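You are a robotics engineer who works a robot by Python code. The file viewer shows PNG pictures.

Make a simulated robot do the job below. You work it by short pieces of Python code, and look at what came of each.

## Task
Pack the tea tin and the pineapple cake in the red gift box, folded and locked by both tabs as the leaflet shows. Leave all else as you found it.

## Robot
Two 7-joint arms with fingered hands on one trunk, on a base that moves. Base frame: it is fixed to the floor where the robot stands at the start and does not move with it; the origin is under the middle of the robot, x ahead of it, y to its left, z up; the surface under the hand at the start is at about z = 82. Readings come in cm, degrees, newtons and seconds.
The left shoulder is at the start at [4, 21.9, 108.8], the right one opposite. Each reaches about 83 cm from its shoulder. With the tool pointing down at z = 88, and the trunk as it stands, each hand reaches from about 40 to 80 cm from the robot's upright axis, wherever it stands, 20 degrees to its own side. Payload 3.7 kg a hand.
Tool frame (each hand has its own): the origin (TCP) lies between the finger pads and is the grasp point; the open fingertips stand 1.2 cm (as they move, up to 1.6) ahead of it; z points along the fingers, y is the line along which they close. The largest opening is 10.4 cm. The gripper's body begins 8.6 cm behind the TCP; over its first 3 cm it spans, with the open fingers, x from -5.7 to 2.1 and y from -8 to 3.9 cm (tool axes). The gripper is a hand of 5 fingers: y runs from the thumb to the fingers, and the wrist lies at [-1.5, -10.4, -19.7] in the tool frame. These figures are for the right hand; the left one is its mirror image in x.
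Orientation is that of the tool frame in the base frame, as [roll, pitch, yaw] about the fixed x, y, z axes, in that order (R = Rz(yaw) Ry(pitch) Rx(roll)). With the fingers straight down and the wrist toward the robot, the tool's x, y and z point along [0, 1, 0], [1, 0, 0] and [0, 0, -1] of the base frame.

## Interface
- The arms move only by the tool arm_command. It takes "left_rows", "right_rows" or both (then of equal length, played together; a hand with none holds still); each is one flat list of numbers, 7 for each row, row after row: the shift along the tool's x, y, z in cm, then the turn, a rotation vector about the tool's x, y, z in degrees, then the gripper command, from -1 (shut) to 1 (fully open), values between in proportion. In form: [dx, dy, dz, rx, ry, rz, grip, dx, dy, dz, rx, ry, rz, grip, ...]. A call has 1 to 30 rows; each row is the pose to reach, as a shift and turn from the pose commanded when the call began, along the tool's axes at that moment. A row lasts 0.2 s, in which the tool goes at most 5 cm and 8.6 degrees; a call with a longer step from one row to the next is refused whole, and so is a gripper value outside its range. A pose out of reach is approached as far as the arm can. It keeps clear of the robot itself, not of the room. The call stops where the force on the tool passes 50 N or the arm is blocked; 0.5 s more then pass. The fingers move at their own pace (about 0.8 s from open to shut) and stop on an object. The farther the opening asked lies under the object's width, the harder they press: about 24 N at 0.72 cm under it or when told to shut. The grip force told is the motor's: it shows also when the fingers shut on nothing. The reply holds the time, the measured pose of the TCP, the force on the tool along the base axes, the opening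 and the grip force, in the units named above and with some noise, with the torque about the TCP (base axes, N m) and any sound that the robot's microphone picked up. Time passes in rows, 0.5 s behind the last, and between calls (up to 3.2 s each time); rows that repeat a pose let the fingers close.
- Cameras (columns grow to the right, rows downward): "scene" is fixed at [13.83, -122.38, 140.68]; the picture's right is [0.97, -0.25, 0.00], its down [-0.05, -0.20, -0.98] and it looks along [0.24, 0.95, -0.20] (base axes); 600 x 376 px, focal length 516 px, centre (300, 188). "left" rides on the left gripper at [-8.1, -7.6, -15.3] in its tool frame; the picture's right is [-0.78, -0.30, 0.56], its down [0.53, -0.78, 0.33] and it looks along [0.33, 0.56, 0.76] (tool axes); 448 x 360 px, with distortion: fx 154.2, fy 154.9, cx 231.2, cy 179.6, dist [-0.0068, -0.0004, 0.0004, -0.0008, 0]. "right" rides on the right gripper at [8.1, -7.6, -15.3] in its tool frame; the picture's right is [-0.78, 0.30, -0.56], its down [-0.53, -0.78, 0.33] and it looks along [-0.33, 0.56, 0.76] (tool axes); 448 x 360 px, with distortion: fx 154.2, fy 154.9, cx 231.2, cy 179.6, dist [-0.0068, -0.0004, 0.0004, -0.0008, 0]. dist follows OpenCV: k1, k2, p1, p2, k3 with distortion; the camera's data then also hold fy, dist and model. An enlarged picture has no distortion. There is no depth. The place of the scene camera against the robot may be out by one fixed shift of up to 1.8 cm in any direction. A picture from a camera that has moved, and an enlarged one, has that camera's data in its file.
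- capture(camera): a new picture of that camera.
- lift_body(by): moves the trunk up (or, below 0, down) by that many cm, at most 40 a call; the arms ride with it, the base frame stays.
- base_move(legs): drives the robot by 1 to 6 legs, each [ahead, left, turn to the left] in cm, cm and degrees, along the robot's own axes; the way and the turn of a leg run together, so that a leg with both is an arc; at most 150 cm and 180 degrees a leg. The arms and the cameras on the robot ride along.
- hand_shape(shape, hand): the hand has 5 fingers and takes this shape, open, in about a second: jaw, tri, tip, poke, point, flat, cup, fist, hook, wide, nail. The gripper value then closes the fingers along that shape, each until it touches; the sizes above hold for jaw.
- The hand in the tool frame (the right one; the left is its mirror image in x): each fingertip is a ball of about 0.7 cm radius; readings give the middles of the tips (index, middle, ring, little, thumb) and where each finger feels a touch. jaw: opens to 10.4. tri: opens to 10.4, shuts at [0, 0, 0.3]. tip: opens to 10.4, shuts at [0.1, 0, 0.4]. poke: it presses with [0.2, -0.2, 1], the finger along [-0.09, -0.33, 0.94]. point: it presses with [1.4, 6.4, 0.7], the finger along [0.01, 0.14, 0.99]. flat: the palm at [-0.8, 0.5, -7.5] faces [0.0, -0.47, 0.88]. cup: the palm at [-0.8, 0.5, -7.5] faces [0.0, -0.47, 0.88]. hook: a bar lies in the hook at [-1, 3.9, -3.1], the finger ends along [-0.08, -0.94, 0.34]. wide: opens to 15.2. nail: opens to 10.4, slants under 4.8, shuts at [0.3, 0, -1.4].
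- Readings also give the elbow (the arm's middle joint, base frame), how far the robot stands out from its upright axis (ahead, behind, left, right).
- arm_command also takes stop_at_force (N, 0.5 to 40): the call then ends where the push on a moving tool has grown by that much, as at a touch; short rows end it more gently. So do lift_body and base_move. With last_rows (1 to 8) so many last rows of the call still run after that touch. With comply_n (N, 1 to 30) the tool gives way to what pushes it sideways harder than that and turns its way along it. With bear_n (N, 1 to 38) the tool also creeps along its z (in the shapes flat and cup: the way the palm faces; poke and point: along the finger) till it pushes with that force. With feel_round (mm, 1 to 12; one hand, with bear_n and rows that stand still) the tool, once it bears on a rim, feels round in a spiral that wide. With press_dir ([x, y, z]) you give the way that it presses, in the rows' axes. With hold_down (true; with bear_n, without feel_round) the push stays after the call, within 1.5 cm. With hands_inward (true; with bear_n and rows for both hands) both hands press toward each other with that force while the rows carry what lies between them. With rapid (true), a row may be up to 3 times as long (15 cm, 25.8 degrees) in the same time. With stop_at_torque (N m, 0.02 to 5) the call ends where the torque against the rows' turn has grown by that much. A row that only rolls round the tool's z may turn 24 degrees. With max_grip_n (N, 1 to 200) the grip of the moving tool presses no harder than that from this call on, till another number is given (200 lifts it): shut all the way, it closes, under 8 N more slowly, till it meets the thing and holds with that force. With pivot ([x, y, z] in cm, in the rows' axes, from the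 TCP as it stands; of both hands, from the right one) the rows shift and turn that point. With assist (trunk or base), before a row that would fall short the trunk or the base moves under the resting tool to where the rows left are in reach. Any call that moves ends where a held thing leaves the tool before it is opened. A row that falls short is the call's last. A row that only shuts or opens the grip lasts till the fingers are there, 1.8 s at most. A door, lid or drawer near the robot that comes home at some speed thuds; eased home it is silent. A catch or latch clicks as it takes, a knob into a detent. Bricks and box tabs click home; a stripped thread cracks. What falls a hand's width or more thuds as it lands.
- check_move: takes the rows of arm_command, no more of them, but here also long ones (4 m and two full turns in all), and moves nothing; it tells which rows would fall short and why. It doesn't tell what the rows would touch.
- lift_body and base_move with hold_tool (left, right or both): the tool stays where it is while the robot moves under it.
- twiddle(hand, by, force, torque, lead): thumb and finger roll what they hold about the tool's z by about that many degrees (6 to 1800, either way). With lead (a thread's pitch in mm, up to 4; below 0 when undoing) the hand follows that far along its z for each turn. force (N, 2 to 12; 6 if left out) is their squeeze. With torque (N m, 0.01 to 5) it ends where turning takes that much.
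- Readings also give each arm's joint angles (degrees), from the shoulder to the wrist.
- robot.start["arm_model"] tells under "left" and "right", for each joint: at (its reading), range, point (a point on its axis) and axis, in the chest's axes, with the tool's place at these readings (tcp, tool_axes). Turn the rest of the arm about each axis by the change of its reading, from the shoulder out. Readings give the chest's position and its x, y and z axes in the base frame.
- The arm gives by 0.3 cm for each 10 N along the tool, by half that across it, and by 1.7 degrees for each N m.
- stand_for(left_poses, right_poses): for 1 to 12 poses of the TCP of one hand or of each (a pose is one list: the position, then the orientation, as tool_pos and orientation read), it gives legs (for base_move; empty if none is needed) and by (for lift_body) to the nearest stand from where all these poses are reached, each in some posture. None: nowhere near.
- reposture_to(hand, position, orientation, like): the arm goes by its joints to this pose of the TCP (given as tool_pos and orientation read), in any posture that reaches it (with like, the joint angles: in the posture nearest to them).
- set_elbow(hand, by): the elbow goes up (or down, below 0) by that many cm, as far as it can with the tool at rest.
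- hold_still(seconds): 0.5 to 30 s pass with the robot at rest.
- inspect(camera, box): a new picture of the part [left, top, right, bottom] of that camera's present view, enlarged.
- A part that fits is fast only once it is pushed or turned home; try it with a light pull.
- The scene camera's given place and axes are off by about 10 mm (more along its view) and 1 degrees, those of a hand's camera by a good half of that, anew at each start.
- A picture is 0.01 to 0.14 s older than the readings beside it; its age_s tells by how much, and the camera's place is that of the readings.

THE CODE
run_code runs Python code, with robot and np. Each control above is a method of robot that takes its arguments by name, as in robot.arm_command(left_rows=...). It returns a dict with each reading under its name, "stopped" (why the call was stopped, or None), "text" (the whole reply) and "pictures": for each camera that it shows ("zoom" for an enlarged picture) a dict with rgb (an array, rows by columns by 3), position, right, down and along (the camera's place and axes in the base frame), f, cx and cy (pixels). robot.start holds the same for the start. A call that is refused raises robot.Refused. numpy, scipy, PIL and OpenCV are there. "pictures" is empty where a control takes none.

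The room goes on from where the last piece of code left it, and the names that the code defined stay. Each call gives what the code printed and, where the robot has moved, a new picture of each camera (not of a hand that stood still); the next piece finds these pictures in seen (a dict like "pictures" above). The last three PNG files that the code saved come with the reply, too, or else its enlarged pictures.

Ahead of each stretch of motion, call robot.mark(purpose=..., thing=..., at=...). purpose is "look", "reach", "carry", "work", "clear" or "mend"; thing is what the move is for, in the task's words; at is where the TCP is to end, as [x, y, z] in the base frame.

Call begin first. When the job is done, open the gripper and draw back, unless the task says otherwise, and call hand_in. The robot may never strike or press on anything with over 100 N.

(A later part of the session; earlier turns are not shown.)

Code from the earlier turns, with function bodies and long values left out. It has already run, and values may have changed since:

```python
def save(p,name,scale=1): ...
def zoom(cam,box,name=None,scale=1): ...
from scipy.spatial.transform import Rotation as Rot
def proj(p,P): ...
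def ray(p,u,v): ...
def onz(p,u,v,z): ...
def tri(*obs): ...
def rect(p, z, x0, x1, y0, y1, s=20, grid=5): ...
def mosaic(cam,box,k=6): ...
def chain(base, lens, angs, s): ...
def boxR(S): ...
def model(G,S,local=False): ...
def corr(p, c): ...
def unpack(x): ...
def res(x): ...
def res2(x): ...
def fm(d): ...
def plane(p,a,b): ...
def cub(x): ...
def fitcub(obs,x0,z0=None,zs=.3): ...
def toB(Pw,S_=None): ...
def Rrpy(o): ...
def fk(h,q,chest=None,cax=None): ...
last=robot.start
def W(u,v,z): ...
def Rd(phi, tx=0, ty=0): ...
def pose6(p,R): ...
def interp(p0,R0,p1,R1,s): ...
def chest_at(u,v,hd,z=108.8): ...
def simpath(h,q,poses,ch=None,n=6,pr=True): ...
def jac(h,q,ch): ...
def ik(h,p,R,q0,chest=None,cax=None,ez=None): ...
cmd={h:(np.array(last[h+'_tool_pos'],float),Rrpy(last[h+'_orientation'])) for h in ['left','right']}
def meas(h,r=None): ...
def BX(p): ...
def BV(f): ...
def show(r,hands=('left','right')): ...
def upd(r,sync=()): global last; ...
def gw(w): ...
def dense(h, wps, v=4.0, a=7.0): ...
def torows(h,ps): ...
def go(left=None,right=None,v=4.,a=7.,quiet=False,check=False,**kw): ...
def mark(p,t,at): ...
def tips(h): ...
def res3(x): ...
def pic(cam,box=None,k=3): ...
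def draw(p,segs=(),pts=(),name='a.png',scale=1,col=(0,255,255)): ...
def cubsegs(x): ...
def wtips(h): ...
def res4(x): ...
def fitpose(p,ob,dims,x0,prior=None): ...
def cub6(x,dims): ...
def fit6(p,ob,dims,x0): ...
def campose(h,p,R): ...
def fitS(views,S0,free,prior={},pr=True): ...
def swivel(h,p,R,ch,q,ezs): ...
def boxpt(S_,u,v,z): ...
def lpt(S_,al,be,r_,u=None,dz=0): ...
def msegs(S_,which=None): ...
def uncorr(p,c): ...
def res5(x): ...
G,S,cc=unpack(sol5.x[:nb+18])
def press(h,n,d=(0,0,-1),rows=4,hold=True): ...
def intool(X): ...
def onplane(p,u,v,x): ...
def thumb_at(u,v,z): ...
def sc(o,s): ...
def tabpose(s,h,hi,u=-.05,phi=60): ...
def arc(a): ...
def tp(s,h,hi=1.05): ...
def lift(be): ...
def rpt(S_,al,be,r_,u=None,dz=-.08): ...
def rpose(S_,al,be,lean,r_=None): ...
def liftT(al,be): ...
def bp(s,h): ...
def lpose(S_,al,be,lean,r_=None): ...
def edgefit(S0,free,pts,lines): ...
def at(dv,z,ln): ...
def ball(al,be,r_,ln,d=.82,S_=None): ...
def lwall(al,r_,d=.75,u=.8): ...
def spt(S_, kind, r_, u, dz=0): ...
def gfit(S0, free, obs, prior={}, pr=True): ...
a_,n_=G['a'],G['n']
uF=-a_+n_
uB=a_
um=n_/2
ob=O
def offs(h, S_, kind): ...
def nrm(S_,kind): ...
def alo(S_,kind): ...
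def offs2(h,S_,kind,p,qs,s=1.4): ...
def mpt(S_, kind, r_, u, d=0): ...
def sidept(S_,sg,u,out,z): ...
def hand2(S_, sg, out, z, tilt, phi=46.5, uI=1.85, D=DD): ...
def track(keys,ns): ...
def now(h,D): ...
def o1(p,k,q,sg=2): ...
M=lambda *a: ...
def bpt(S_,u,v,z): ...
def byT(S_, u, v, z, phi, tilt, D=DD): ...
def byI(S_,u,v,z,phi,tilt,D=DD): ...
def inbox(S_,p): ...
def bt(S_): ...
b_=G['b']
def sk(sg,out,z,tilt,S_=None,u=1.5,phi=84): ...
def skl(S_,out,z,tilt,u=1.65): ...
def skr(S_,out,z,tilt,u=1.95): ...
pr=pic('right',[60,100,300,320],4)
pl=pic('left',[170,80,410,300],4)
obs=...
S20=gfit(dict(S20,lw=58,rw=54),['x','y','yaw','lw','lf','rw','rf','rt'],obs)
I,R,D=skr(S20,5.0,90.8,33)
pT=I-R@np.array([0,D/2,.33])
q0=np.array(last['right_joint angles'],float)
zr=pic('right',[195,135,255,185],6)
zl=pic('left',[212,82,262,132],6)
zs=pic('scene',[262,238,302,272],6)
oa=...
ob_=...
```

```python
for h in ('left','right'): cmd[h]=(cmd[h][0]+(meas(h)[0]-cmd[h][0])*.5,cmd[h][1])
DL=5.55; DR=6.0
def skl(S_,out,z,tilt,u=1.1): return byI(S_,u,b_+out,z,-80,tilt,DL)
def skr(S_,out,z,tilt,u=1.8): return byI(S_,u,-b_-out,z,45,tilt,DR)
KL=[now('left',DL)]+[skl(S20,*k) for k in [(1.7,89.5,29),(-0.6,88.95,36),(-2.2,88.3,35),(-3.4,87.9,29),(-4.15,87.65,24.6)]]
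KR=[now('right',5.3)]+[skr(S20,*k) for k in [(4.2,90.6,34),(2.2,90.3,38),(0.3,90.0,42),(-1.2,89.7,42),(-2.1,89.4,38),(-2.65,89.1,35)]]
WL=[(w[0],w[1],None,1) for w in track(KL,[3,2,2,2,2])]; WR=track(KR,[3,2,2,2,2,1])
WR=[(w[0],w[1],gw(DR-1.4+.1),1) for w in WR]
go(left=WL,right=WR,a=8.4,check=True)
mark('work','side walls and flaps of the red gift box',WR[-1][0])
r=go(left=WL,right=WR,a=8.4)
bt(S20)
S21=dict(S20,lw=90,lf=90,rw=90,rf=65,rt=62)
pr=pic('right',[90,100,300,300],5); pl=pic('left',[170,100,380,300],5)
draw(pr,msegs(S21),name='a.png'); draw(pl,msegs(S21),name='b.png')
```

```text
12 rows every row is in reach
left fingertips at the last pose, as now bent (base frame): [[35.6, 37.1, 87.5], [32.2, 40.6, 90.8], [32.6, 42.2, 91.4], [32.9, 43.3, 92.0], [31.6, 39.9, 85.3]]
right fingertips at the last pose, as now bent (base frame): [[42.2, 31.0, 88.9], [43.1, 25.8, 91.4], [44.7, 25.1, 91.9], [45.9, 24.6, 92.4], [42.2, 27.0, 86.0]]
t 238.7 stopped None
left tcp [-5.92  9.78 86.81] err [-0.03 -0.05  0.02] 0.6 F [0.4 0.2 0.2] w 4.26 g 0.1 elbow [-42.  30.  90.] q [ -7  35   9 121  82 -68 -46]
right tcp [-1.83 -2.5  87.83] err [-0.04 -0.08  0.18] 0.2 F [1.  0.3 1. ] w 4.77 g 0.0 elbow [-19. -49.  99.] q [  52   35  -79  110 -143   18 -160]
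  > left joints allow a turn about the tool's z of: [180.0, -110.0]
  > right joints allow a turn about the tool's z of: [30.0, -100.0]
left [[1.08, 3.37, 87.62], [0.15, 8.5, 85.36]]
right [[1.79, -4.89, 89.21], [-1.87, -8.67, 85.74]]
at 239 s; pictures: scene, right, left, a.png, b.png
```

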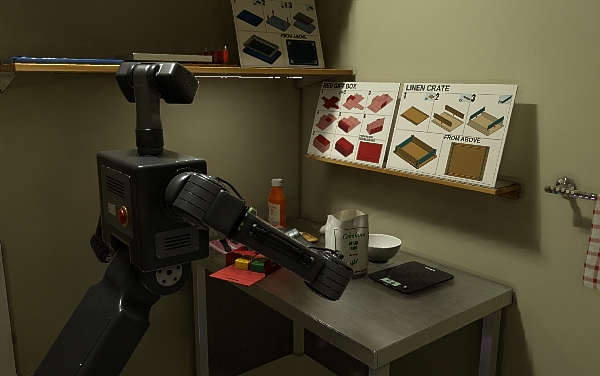

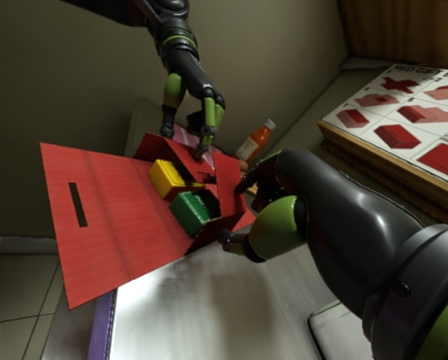

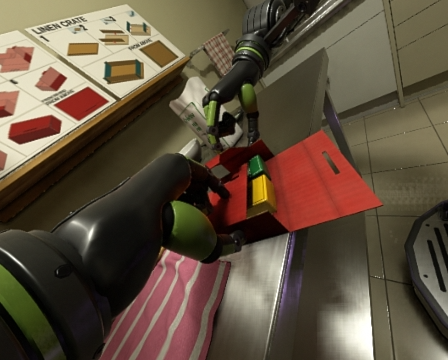

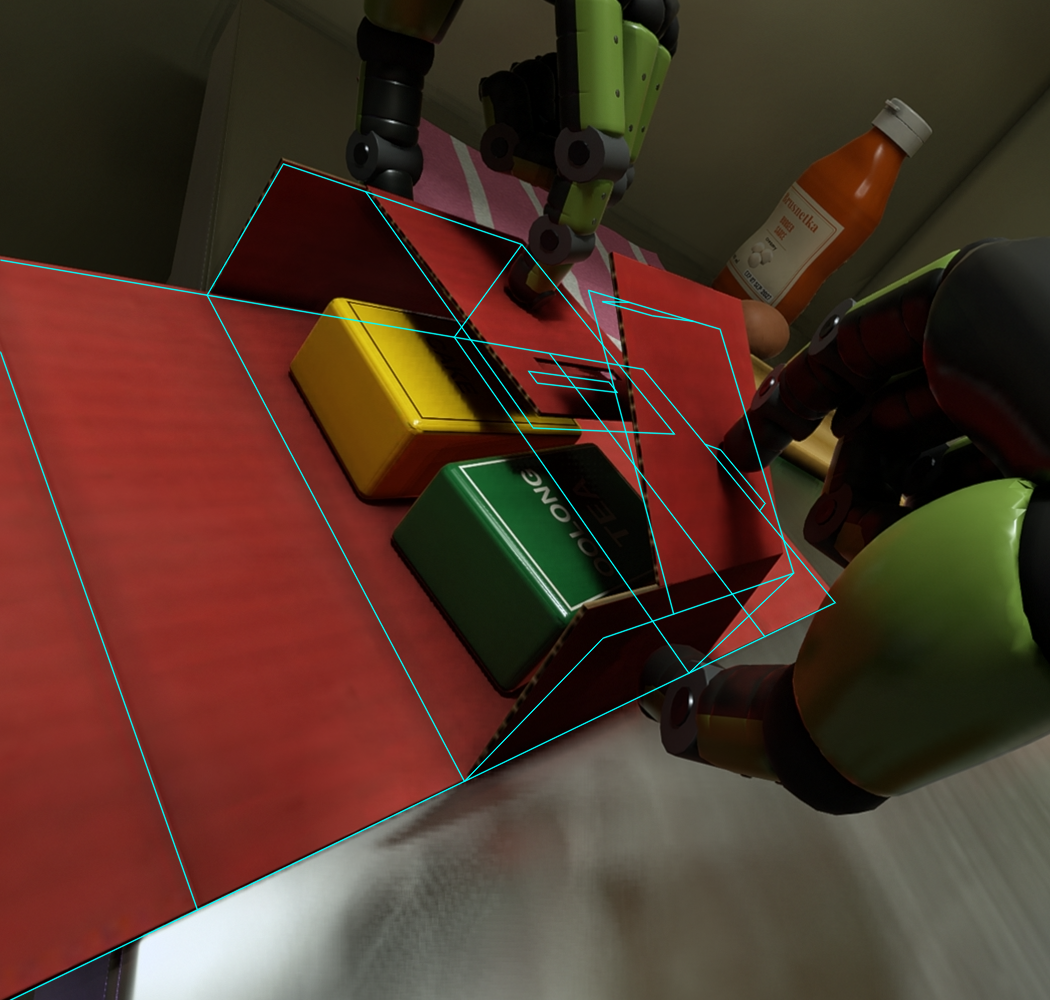

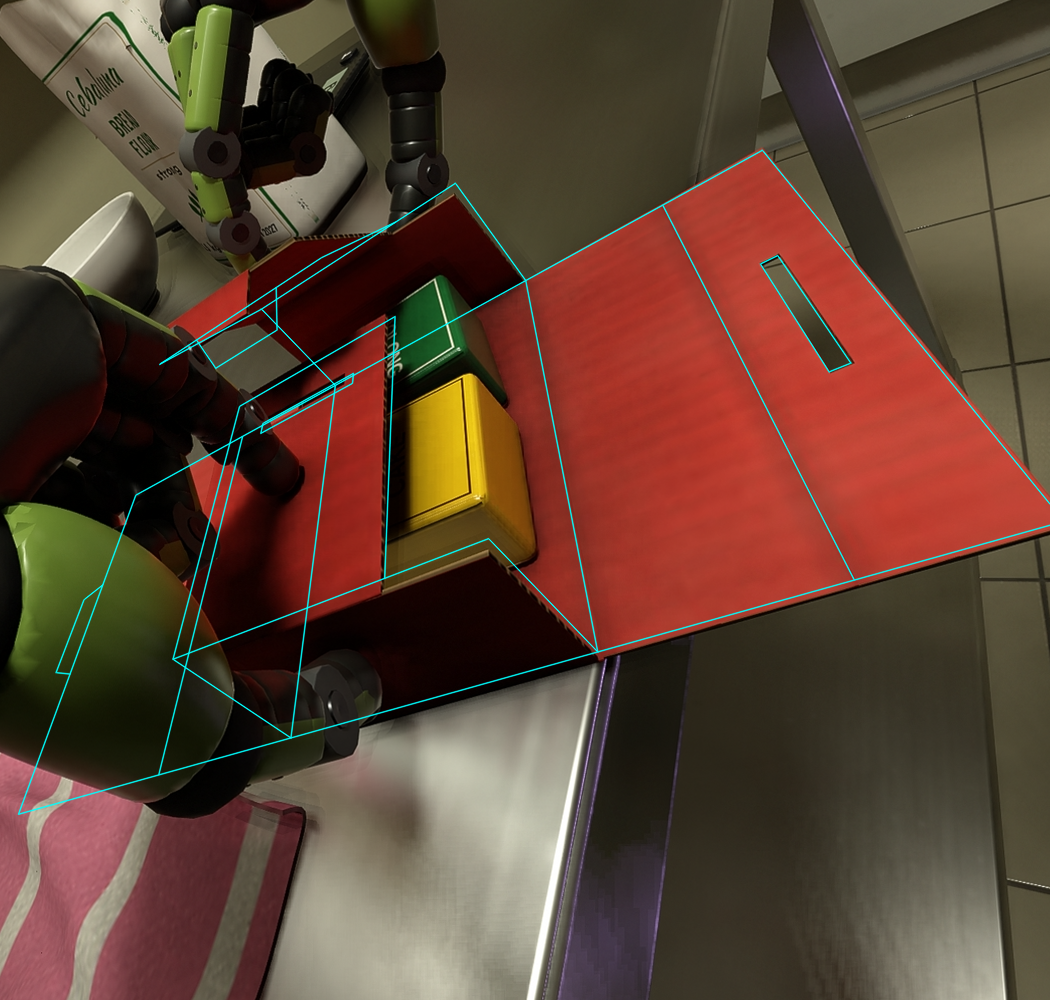

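```python
obs=[o1(pr,'FFL',(207,294)),o1(pr,'FFR',(465,780)),o1(pr,M('LW',G['hl'],-a_),(282,160)),o1(pr,M('L',0,uF),(366,186)),o1(pr,M('L',G['ll'],uF),(539,414)),o1(pr,M('L',0,uB,-.08),(524,243),4),o1(pr,M('R',G['lr'],uF),(612,252)),o1(pr,M('R',0,uF),(658,588)),o1(pr,M('RW',G['hr'],-a_),(584,607)),o1(pr,M('R',G['lr'],uB,-.08),(742,300)),o1(pr,M('R',0,uB,-.08),(782,553),3),o1(pr,'LidR',(834,602),3),
 o1(pl,M('LW',0,-a_),(601,658)),o1(pl,'FFR',(527,280)),o1(pl,'LipR',(762,150)),o1(pl,M('LW',G['hl'],-a_),(491,552)),o1(pl,M('L',0,uF,.0),(382,592)),o1(pl,M('L',G['ll'],uF,-.08),(385,315)),o1(pl,M('RW',G['hr'],-a_),(454,193)),o1(pl,M('R',0,uF),(390,233)),o1(pl,M('R',G['lr'],uF),(295,238))]
S21=gfit(dict(S21,lw=87,rw=98,rf=50),['x','y','yaw','lw','lf','rw','rf'],obs); bt(S21)
def tabinfo(S_):
    o=mpt(S_,'L',0,um); er=alo(S_,'L'); en=-nrm(S_,'L')
    for nm,q in (('hinge',mpt(S_,'RT',0,um)),('tip',mpt(S_,'RT',G['tl'],um))): print(nm,'along left flap %.2f above it %.2f'%((q-o)@er,(q-o)@en),end='; ')
    print('slot %.2f..%.2f'%(G['ls0'],G['ls1']))
tabinfo(S21)
for nm,h,k,i in (('L index','left','L',0),('L thumb','left','LW',4),('R index','right','R',0),('R thumb','right','RW',4)):
    t=np.array(wtips(h))[i]-mpt(S21,k,0,0); print(nm,'r %.2f d %.2f'%(t@alo(S21,k),-t@nrm(S21,k)))
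```

```text
x=37.46 y=33.93 yaw=45.15 lw=87.99 lf=89.93 rw=97.83 rf=47.71 | centre [-4.19  4.06 82.2 ] turn 21.7 [0.8, -0.3, 0.3, -2.1, -0.7, 0.8, -1.7, 1.7, -1.5, -0.7, -1.2, -0.7, 0.1, 2.1, -2.8, 0.6, -1.6, 1.1, -0.4, 1.3, -1.4, 0.6, -0.0, -0.6, -2.4, -0.3, -1.9, 1.3, -1.2, 1.2, -1.6, -0.1, 0.6, -0.6, 0.2, -0.2, 0.7, 1.9, 2.4, 1.2, 0.2, -1.5]
left [[1.0, 3.29, 87.62], [0.07, 8.42, 85.36]]
right [[1.7, -4.98, 89.21], [-1.96, -8.76, 85.74]]
hinge along left flap 8.62 above it 4.11; tip along left flap 7.58 above it 3.62; slot 7.35..7.81
L index r 4.51 d 0.76
L thumb r 3.26 d 0.70
R index r 2.98 d 0.84
R thumb r 3.44 d 1.64
at 239 s; pictures: none, as the robot has not moved
```

```python
def shift(h,S_,du,dv,dz,dtilt=0,D=6.15,n=3):
    # move the index ball by (du,dv,dz) in the box's axes, tilting the hand about it
    p,R=cmd[h]; I=p+R@np.array([0,D/2,.33]); R1=R@Rot.from_euler('x',-dtilt,degrees=True).as_matrix()
    Rb=Rot.from_euler('z',S_['yaw'],degrees=True).as_matrix()
    return (I+Rb@np.array([du,dv,dz])-R1@np.array([0,D/2,.33]),R1,None,n)
w=shift('right',S21,0,-.42,-.8,-5)
mark('work','right flap of the red gift box',w[0])
r=go(right=[w]); bt(S21)
S22=dict(S21,rw=88,rf=76)
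pr=pic('right',[160,120,270,250],6); pl=pic('left',[190,125,290,225],6)
draw(pr,msegs(S22),name='a.png',scale=1.3); draw(pl,msegs(S22),name='b.png',scale=1.6)
```

```text
t 239.7 stopped None
right tcp [-1.76 -3.02 87.18] err [-0.08 -0.1   0.09] 0.1 F [0.2 0.  0.9] w 4.53 g 0.1 elbow [-17. -49. 101.] q [  56   34  -82  110 -139   22 -160]
  > right_touch: [[0.19, 3.39, 1.31], -, -, -, -]
  > right joints allow a turn about the tool's z of: [30.0, -90.0]
left [[0.98, 3.29, 87.61], [0.06, 8.42, 85.35]]
right [[1.87, -5.51, 88.29], [-2.22, -9.38, 85.31]]
at 240 s; pictures: scene, right, a.png, b.png
```

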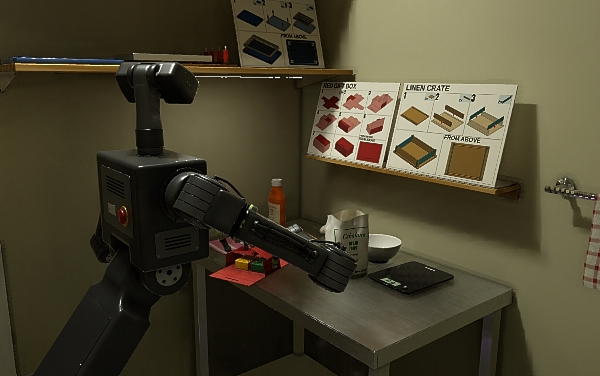

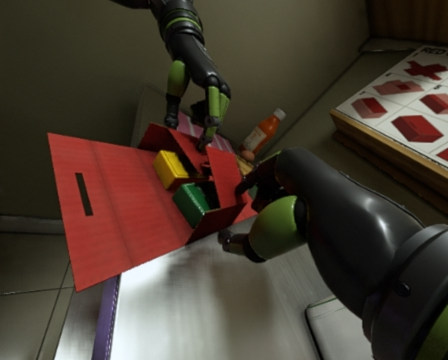

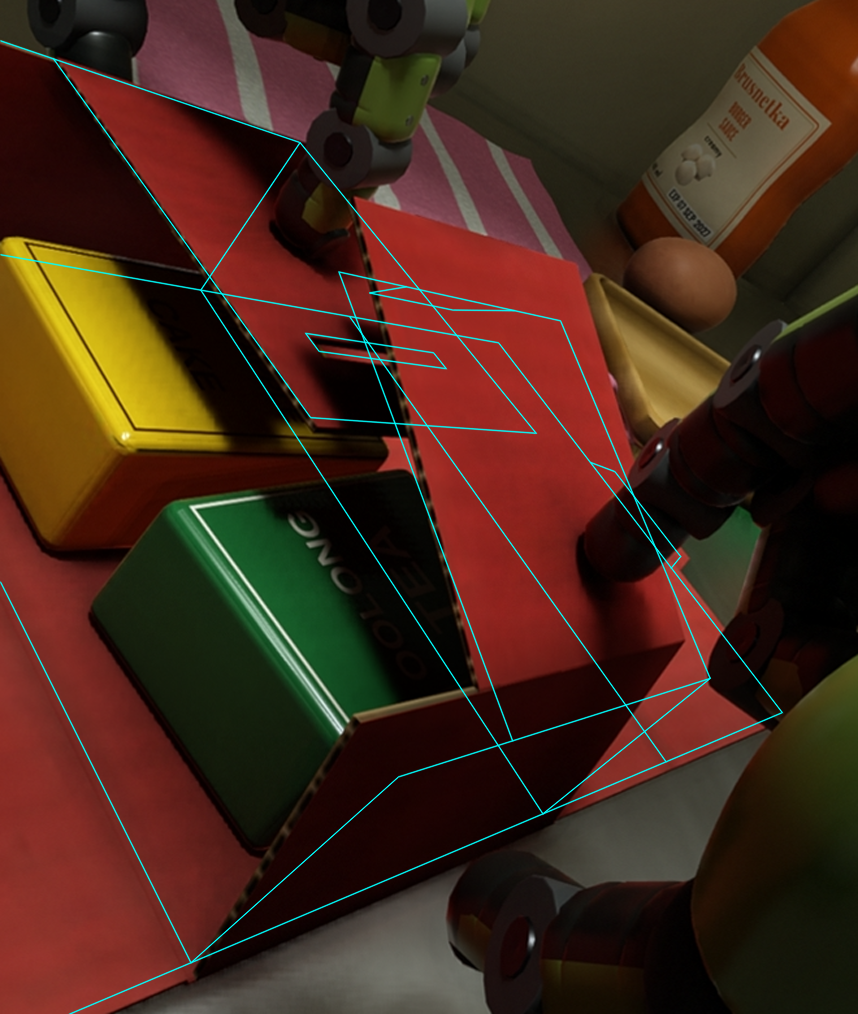

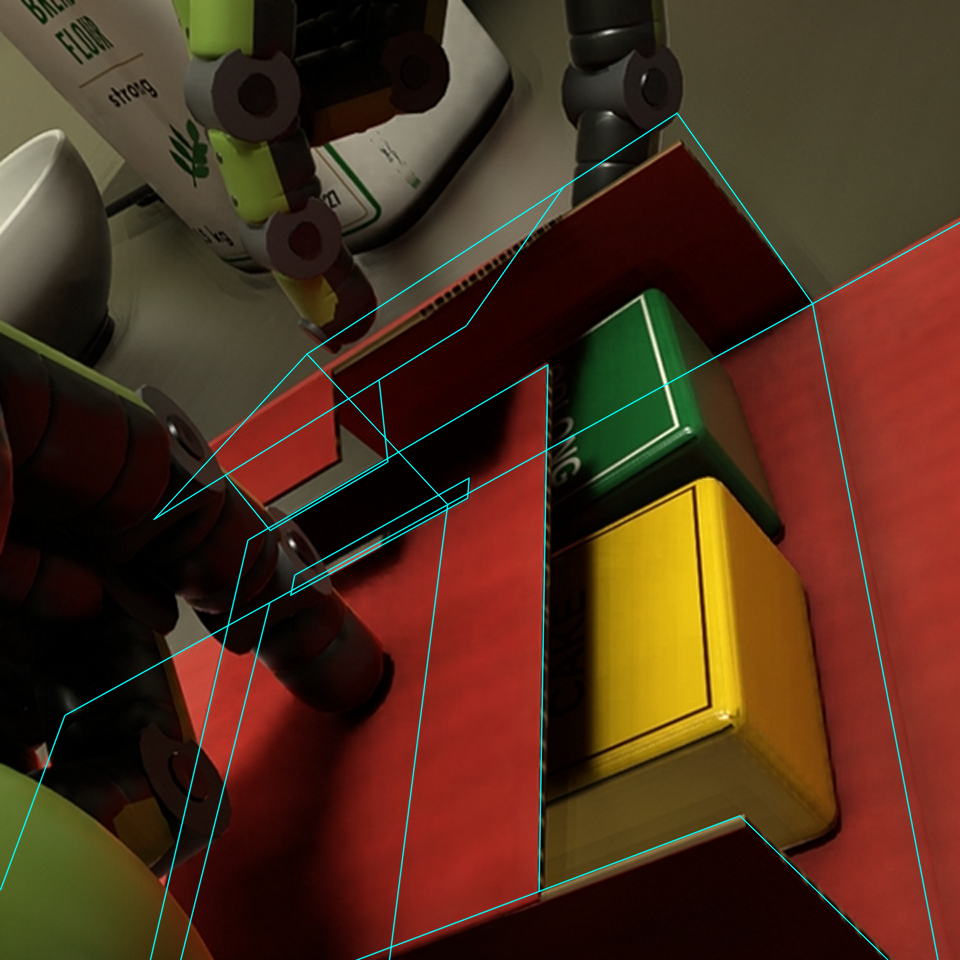

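```python
obs=[ob(pr,M('RW',0,-a_),(196,975),1.3),ob(pr,M('L',0,uF),(57,59),1.3),ob(pr,M('L',G['ll'],uF),(317,430),1.3),ob(pr,M('R',G['lr'],uF),(355,198),1.3),ob(pr,M('R',0,uF),(476,689),1.3),ob(pr,M('RW',G['hr'],-a_),(354,719),1.3),ob(pr,M('R',G['lr'],uB,-.08),(577,265),1.3),ob(pr,M('R',0,uB,-.08),(684,641),1.3,3),ob(pr,'LidR',(783,713),1.3,3),
 ob(pl,'FFR',(814,303),1.6),ob(pl,M('LW',G['hl'],-a_),(742,820),1.6),ob(pl,M('L',0,uF,.0),(542,897),1.6),ob(pl,M('L',G['ll'],uF,-.08),(547,365),1.6),ob(pl,M('RW',G['hr'],-a_),(681,143),1.6),ob(pl,M('R',0,uF),(566,216),1.6),ob(pl,M('R',G['lr'],uF),(421,313),1.6),ob(pl,M('RT',G['tl'],um-G['rtt']),(339,460),1.6)]
S22=gfit(dict(S21,rw=102,rf=52),['x','y','yaw','lw','lf','rw','rf'],obs); bt(S22); tabinfo(S22)
def cinfo(S_):
    for nm,h,k,i in (('L index','left','L',0),('L thumb','left','LW',4),('R index','right','R',0),('R thumb','right','RW',4)):
        t=np.array(wtips(h))[i]-mpt(S_,k,0,0); print(nm,'r %.2f d %.2f'%(t@alo(S_,k),-t@nrm(S_,k)),end='; ')
    print()
cinfo(S22); print(last['right_fingertips'])
```

```text
x=37.59 y=33.87 yaw=45.24 lw=86.67 lf=91.46 rw=101.31 rf=54.53 | centre [-4.1   3.96 82.2 ] turn 21.8 [-0.2, -1.3, -1.8, 2.4, -3.9, -3.1, -1.2, 3.9, -2.8, 0.8, 0.2, -0.0, -1.2, 1.3, -1.7, -0.2, 0.5, 0.4, -2.3, -0.8, -0.8, -0.5, -0.8, -1.2, -0.4, 0.8, -0.1, 1.5, -0.7, 2.0, 0.5, -1.8, -1.4, -4.2]
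left [[0.94, 3.42, 87.61], [0.02, 8.55, 85.35]]
right [[1.8, -5.38, 88.29], [-2.28, -9.25, 85.31]]
hinge along left flap 7.72 above it 2.94; tip along left flap 6.78 above it 2.26; slot 7.35..7.81
L index r 4.48 d 0.77; L thumb r 3.28 d 0.75; R index r 1.80 d 0.85; R thumb r 2.82 d 2.24; 
[[-0.17, 3.12, 0.51], [-0.93, -0.39, -4.74], [-2.52, -0.69, -5.62], [-3.68, -0.87, -6.22], [-0.03, -3.24, 0.29]]
at 240 s; pictures: none, as the robot has not moved
```

```python
cmd['right']=(cmd['right'][0]+(meas('right')[0]-cmd['right'][0])*.6,cmd['right'][1])
DR=8.7
K=[now('right',6.2),byI(S22,1.9,-5.1,89.5,45,26,7.0),byI(S22,2.1,-4.3,90.4,45,23,8.0),byI(S22,2.2,-3.75,90.65,45,21,DR),byI(S22,2.2,-3.35,89.75,45,21,DR),byI(S22,2.2,-3.15,89.0,45,21,DR)]
WR=track(K,[2,1,1,2,2])
go(right=WR,check=True)
mark('work','right flap of the red gift box',WR[-1][0])
r=go(right=WR); bt(S22)
S23=dict(S22,rw=90,rf=75)
pr=pic('right',[160,120,270,250],6); pl=pic('left',[190,125,290,225],6)
draw(pr,msegs(S23),name='a.png',scale=1.3); draw(pl,msegs(S23),name='b.png',scale=1.6)
```

```text
8 rows every row is in reach
right fingertips at the last pose, as now bent (base frame): [[41.5, 32.1, 88.4], [42.3, 27.0, 92.0], [43.9, 26.4, 92.8], [45.1, 26.1, 93.3], [41.4, 26.2, 86.3]]
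t 241.6 stopped None
right tcp [-2.57 -1.92 87.77] err [-0.04  0.07  0.02] 0.2 F [-0.8  0.2  0.1] w 7.15 g 0.0 elbow [-15. -47. 103.] q [  62   30  -84  111 -135   35 -157]
  > right joints allow a turn about the tool's z of: [30.0, -10.0]
left [[0.95, 3.43, 87.61], [0.03, 8.56, 85.35]]
right [[2.18, -2.95, 88.97], [-3.54, -8.88, 85.91]]
at 242 s; pictures: scene, right, a.png, b.png
```

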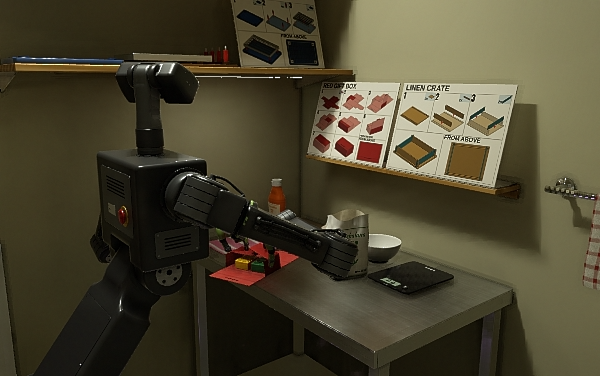

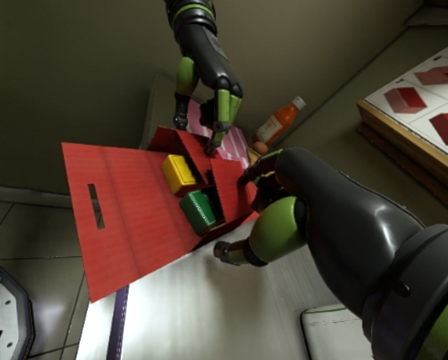

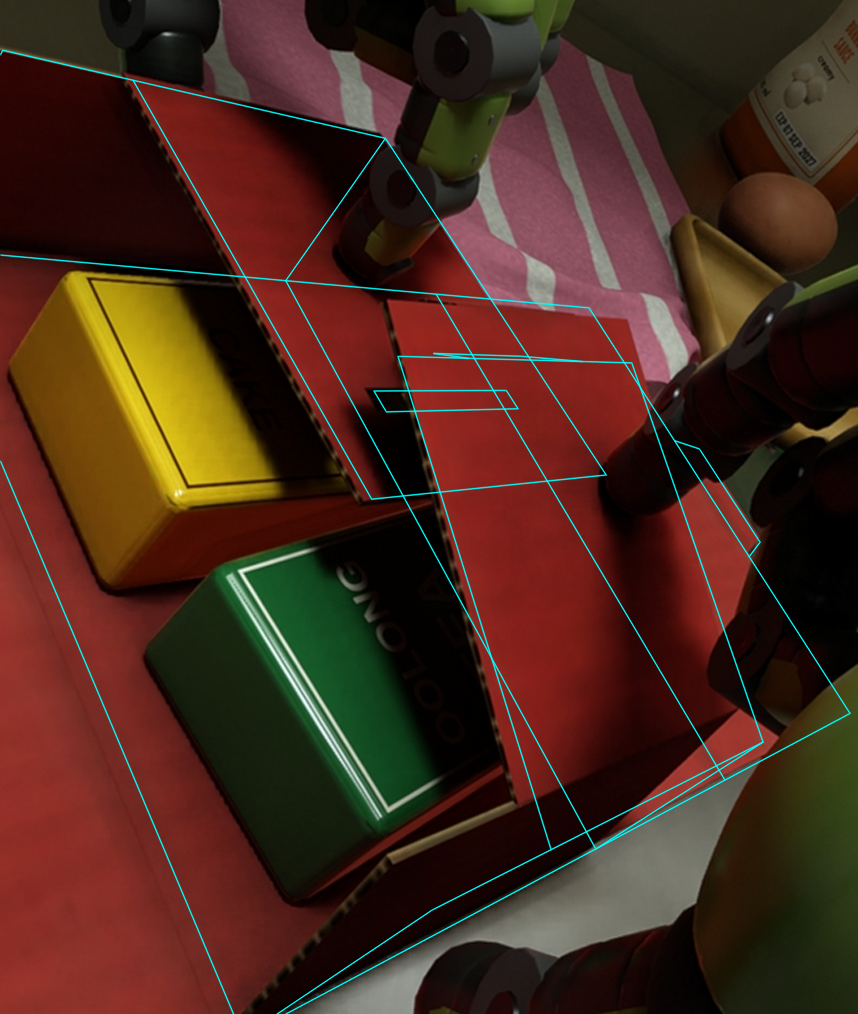

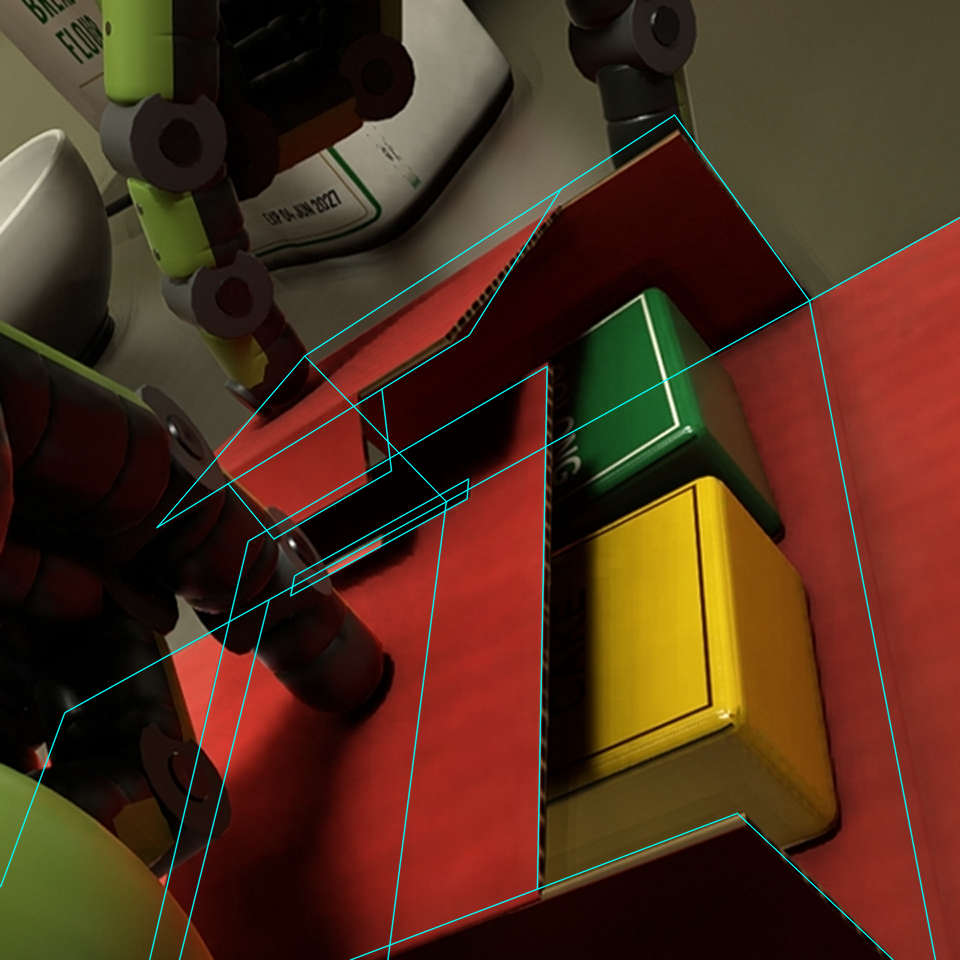

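```python
oR=[ob(pr,M('L',0,uF),(125,76),1.3),ob(pr,M('L',G['ll'],uF),(361,503),1.3),ob(pr,M('R',G['lr'],uF),(385,299),1.3),ob(pr,M('R',0,uF),(513,803),1.3),ob(pr,M('RW',G['hr'],-a_),(388,860),1.3),ob(pr,M('R',G['lr'],uB,-.08),(627,319),1.3),ob(pr,M('L',0,uB,-.08),(386,138),1.3,3),ob(pr,M('L',G['ls0'],um-G['lsw'],-.08),(365,388),1.3,3)]
oL=[ob(pl,'FFR',(812,302),1.6),ob(pl,M('LW',G['hl'],-a_),(742,819),1.6),ob(pl,M('L',0,uF,.0),(542,897),1.6),ob(pl,M('L',G['ll'],uF,-.08),(547,365),1.6),ob(pl,M('RW',G['hr'],-a_),(680,131),1.6),ob(pl,M('R',0,uF),(561,207),1.6),ob(pl,M('R',G['lr'],uF),(449,337),1.6),ob(pl,M('RT',G['tl'],um-G['rtt']),(367,474),1.6),ob(pl,M('RT',0,um-G['rtb']),(361,397),1.6)]
S23=gfit(dict(S22,rw=96,rf=67),['x','y','yaw','lw','lf','rw','rf'],oR+oL); tabinfo(S23); cinfo(S23)
for o in (oR,oL):
    S_=gfit(S23,['x','y','lw','lf','rw','rf'],o,prior={'x':(S23['x'],.1),'y':(S23['y'],.1)}); tabinfo(S_)
```

```text
x=37.40 y=33.95 yaw=45.01 lw=88.37 lf=89.98 rw=97.74 rf=62.91 | centre [-4.24  4.1  82.2 ] turn 21.5 [1.2, 2.1, 0.4, -1.4, 2.8, 2.5, -0.2, -0.5, 1.2, -2.7, 1.7, 1.3, -0.8, -0.4, 0.8, 0.3, 1.3, 0.5, 1.4, 0.7, 0.9, -0.7, 2.2, 0.8, 2.0, 2.9, 3.0, 2.2, 0.8, 0.2, 0.3, 1.4, 0.1, -1.8]
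hinge along left flap 7.61 above it 2.43; tip along left flap 6.74 above it 1.67; slot 7.35..7.81
L index r 4.51 d 0.78; L thumb r 3.25 d 0.68; R index r 4.33 d 0.75; R thumb r 3.57 d 1.97; 
x=37.34 y=33.94 lw=89.20 lf=89.18 rw=97.19 rf=63.75 | centre [-4.3   4.12 82.2 ] turn 21.5 [0.2, 2.2, -0.6, -0.6, 0.7, 2.8, -1.3, -0.0, -0.2, -2.1, 0.3, 1.5, -1.1, -0.4, 0.4, 0.5, -0.7, -0.1]
hinge along left flap 7.57 above it 2.40; tip along left flap 6.71 above it 1.64; slot 7.35..7.81
x=37.47 y=33.97 lw=88.20 lf=89.77 rw=96.12 rf=65.04 | centre [-4.17  4.09 82.2 ] turn 21.5 [0.1, 0.7, -0.7, 0.7, -0.8, -0.7, -0.0, 0.0, 0.5, 1.5, 1.8, 0.7, 0.7, -0.4, 0.6, 0.3, 0.3, -2.6, 0.6, 0.2]
hinge along left flap 7.75 above it 2.32; tip along left flap 6.88 above it 1.56; slot 7.35..7.81
at 242 s; pictures: none, as the robot has not moved
```

```python
w1=shift('right',S23,0,-.2,-.9,-2,D=8.6,n=3); w2=shift('right',S23,0,-.65,-1.4,-4,D=8.6,n=3)
mark('work','right tab of the red gift box',w2[0])
r=go(right=[w1,w2]); bt(S23); print(r['text'][-400:])
S24=dict(S23,rw=88,rf=93,lf=95)
pr=pic('right',[160,120,270,250],6); pl=pic('left',[190,125,290,225],6)
draw(pr,msegs(S24),name='a.png',scale=1.3); draw(pl,(),name='b.png',scale=1.6)
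```

```text
t 243.3 stopped None
right tcp [-2.42 -2.64 86.61] err [-0.09  0.02 -0.03] 0.1 F [ 0.3 -0.9  0.5] w 7.59 g 0.0 elbow [-15. -46. 104.] q [  64   29  -86  109 -132   37 -158]
  > right_touch: [[-0.11, 4.25, 0.95], -, -, -, -]
  > right joints allow a turn about the tool's z of: [40.0, -10.0]
left [[1.02, 3.24, 87.6], [0.08, 8.37, 85.34]]
right [[2.36, -3.96, 87.36], [-3.63, -9.9, 85.04]]
ngles: [63.9, 29.2, -85.9, 109.3, -131.5, 37.0, -158.5]
right_elbow: [47.91, -16.24, 103.95]
right joints allow a turn about the tool's z of: [40.0, -10.0]
trunk travel left (down, up): [-39.8, 7.3]
robot x, y, heading: [6.37, 4.75, 23.5]
stands out: [47.5, 34.5, 47.3, 41.6]
chest position: [6.7, 4.61, 116.1]
chest axes: [[0.9172, 0.3985, -0.0011], [-0.3985, 0.9172, -0.001], [0.0007, 0.0013, 1.0]]
at 243 s; pictures: scene, right, a.png, b.png
```

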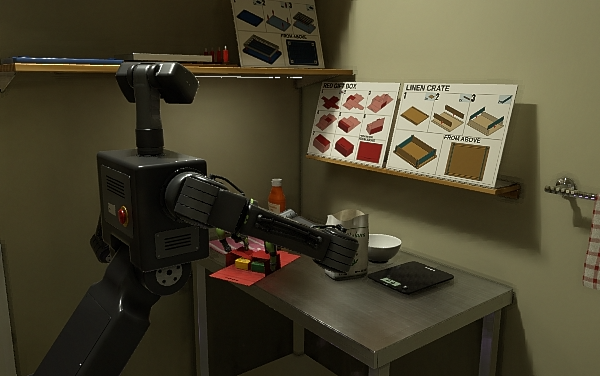

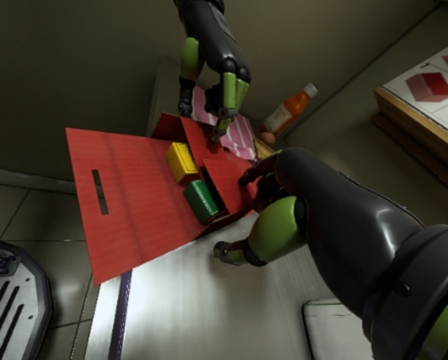

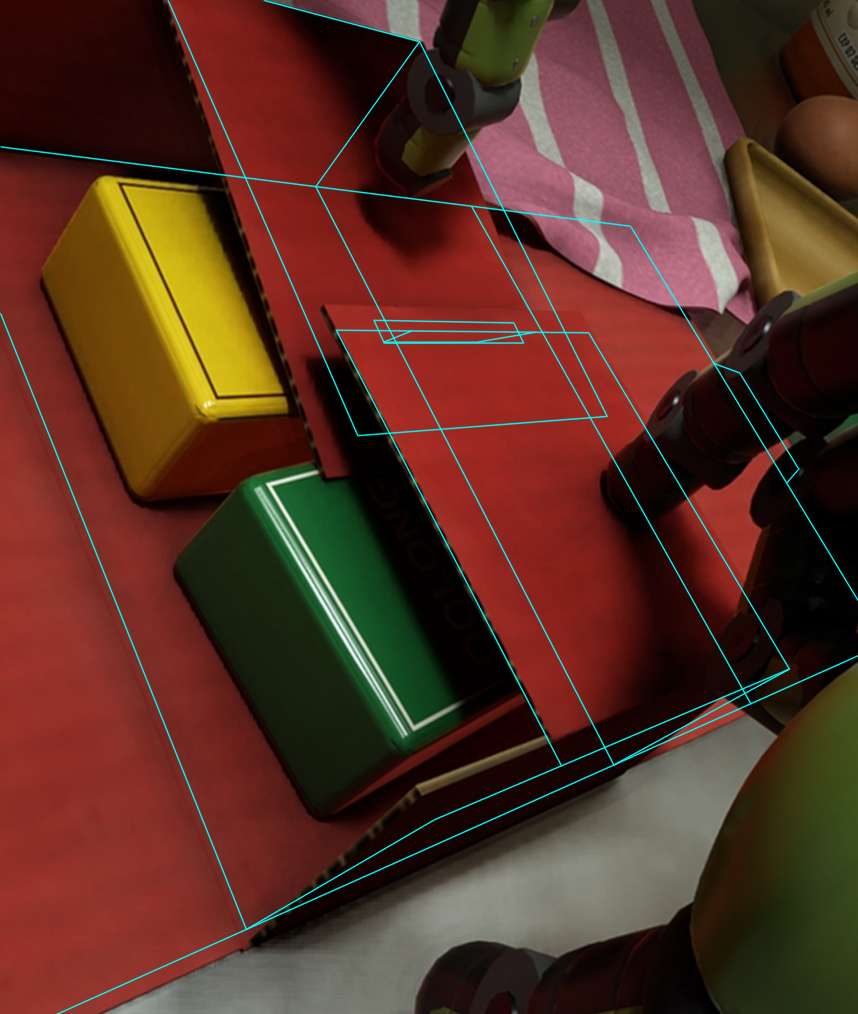

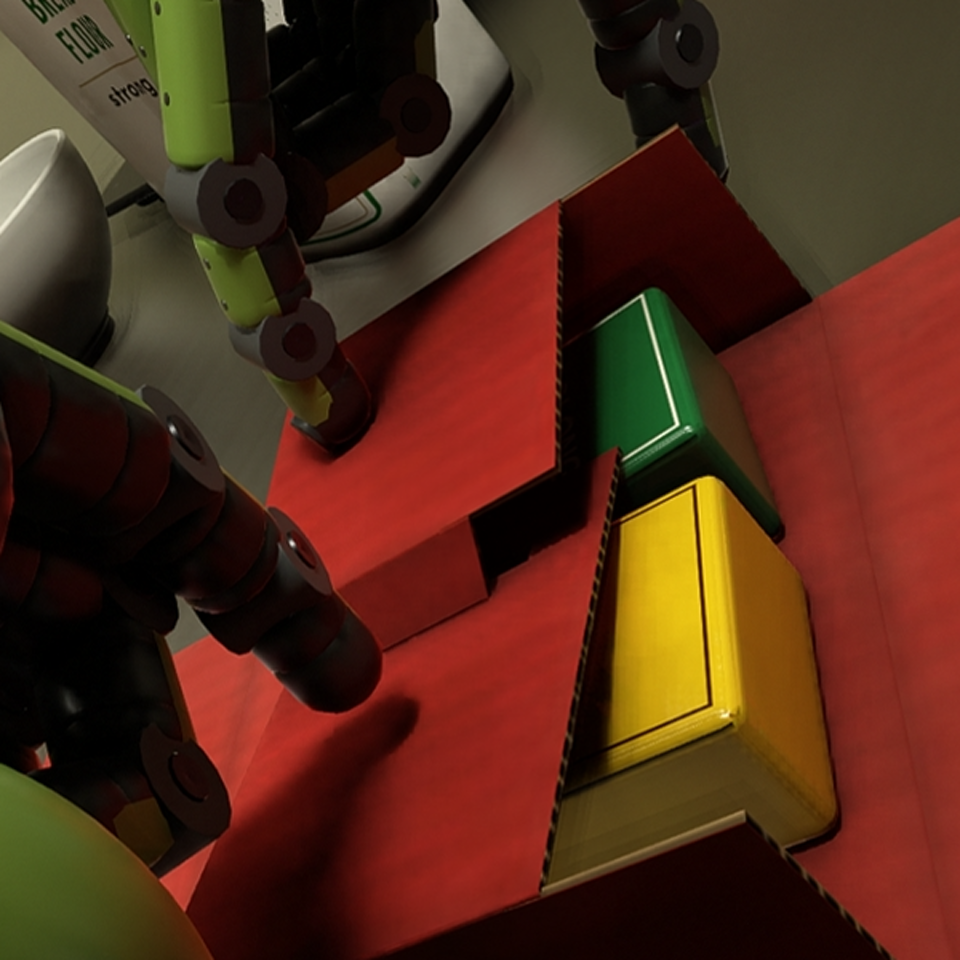

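```python
oL=[ob(pl,'FFR',(812,302),1.6),ob(pl,M('LW',G['hl'],-a_),(746,814),1.6),ob(pl,M('L',0,uF,.0),(544,892),1.6),ob(pl,M('L',G['ll'],uF,-.08),(617,447),1.6),ob(pl,M('RW',G['hr'],-a_),(677,126),1.6),ob(pl,M('R',0,uF,-.08),(557,201),1.6),ob(pl,M('R',G['lr'],uF,-.08),(556,468),1.6),ob(pl,M('RT',G['tl'],um-G['rtt'],-.08),(488,598),1.6),ob(pl,M('RT',0,um-G['rtb'],-.08),(469,517),1.6)]
oR=[ob(pr,M('L',G['ll'],uF),(324,477),1.3),ob(pr,M('R',G['lr'],uF),(323,307),1.3),ob(pr,M('R',0,uF),(547,739),1.3),ob(pr,M('RW',G['hr'],-a_),(417,791),1.3),ob(pr,M('R',G['lr'],uB,-.08),(581,312),1.3),ob(pr,M('L',0,uB,-.08),(420,42),1.3,3),ob(pr,M('RW',0,-a_),(252,943),1.3)]
S24=gfit(dict(S23,rw=93,rf=90,lf=101),['x','y','yaw','lw','lf','rw','rf','rt'],oR+oL); tabinfo(S24); cinfo(S24)
S_=gfit(S24,['x','y','lw','lf','rw','rf','rt'],oL,prior={'x':(S23['x'],.1),'y':(S23['y'],.1)}); tabinfo(S_)
print(mpt(S24,'L',G['ll'],um)[2])
z=pic('left',[228,165,268,200],6); im=np.asarray(z['rgb']).astype(float); z['rgb']=np.clip(255*(im/255)**.5,0,255); draw(z,(),[mpt(S24,'L',r_,um-G['lsw'],-.08) for r_ in (G['ls0'],G['ls1'])],'a.png',3.5)
```

```text
x=37.56 y=33.85 yaw=45.31 lw=86.91 lf=102.63 rw=95.80 rf=85.35 rt=60.77 | centre [-4.13  3.95 82.2 ] turn 21.8 [-0.5, -3.4, -0.3, 2.2, -0.9, -1.0, 0.9, -1.7, -2.1, 1.0, 0.0, 0.3, 0.7, -0.6, -0.9, -1.1, -0.7, -0.2, -0.0, -1.1, -0.1, 0.3, 1.0, 1.6, 1.9, 0.0, 0.1, -2.3, -0.7, -2.5, -0.0, -0.6]
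hinge along left flap 7.28 above it 1.22; tip along left flap 6.92 above it 0.13; slot 7.35..7.81
L index r 4.22 d 1.63; L thumb r 3.26 d 0.77; R index r 3.32 d 0.58; R thumb r 2.70 d 2.38; 
x=37.45 y=33.95 lw=88.51 lf=100.94 rw=94.42 rf=87.13 rt=57.47 | centre [-4.19  4.09 82.2 ] turn 21.8 [-0.4, 0.6, -0.6, 0.4, -0.0, -0.5, -0.3, 0.2, 1.0, 1.8, 1.9, 0.2, 0.9, -1.0, -0.5, -0.8, 0.7, 0.6, 0.5, 0.1]
hinge along left flap 7.28 above it 1.16; tip along left flap 6.86 above it 0.09; slot 7.35..7.81
85.11395427586261
at 243 s; pictures: a.png
```

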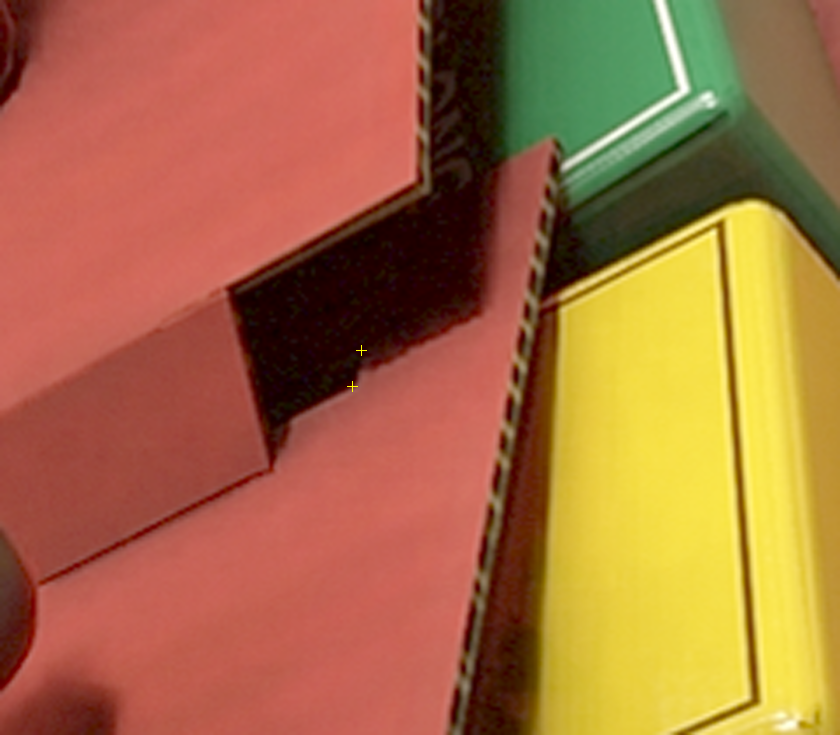

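```python
def shiftT(h,S_,du,dv,dz,dtilt=0,D=5.55,n=3):
    # move the thumb ball by (du,dv,dz) in the box's axes, tilting the hand about it
    p,R=cmd[h]; T=p+R@np.array([0,-D/2,.33]); R1=R@Rot.from_euler('x',-dtilt,degrees=True).as_matrix()
    Rb=Rot.from_euler('z',S_['yaw'],degrees=True).as_matrix()
    return (T+Rb@np.array([du,dv,dz])-R1@np.array([0,-D/2,.33]),R1,None,n)
w1=shiftT('left',S24,0,.2,-.05,-9.5,n=2); w2=shiftT('left',S24,0,.72,-.12,-11.3,n=2)
mark('work','left flap of the red gift box',w2[0])
r=go(left=[w1,w2]); bt(S24)
pr=pic('right',[160,120,270,250],6); pl=pic('left',[200,125,300,225],6)
draw(pr,(),name='a.png',scale=1.3)
z=dict(pl); z['rgb']=np.clip(255*(np.asarray(pl['rgb']).astype(float)/255)**.65,0,255); draw(z,(),name='b.png',scale=1.6)
```

```text
t 244.6 stopped None
left tcp [-6.08 10.28 86.35] err [-0.05 -0.02  0.17] 0.4 F [-1.2 -0.6  6.2] w 4.23 g 0.1 elbow [-39.  32.  92.] q [ -1  40   2 122  75 -74 -36]
  > left_touch: [[-0.29, 3.18, 1.15], -, -, -, -]
  > right_touch: [[-0.01, 4.22, 1.02], -, -, -, -]
  > left joints allow a turn about the tool's z of: [190.0, -120.0]
left [[1.06, 3.66, 86.7], [0.09, 9.3, 85.41]]
right [[2.21, -3.67, 87.54], [-3.79, -9.7, 85.05]]
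at 245 s; pictures: scene, left, a.png, b.png
```

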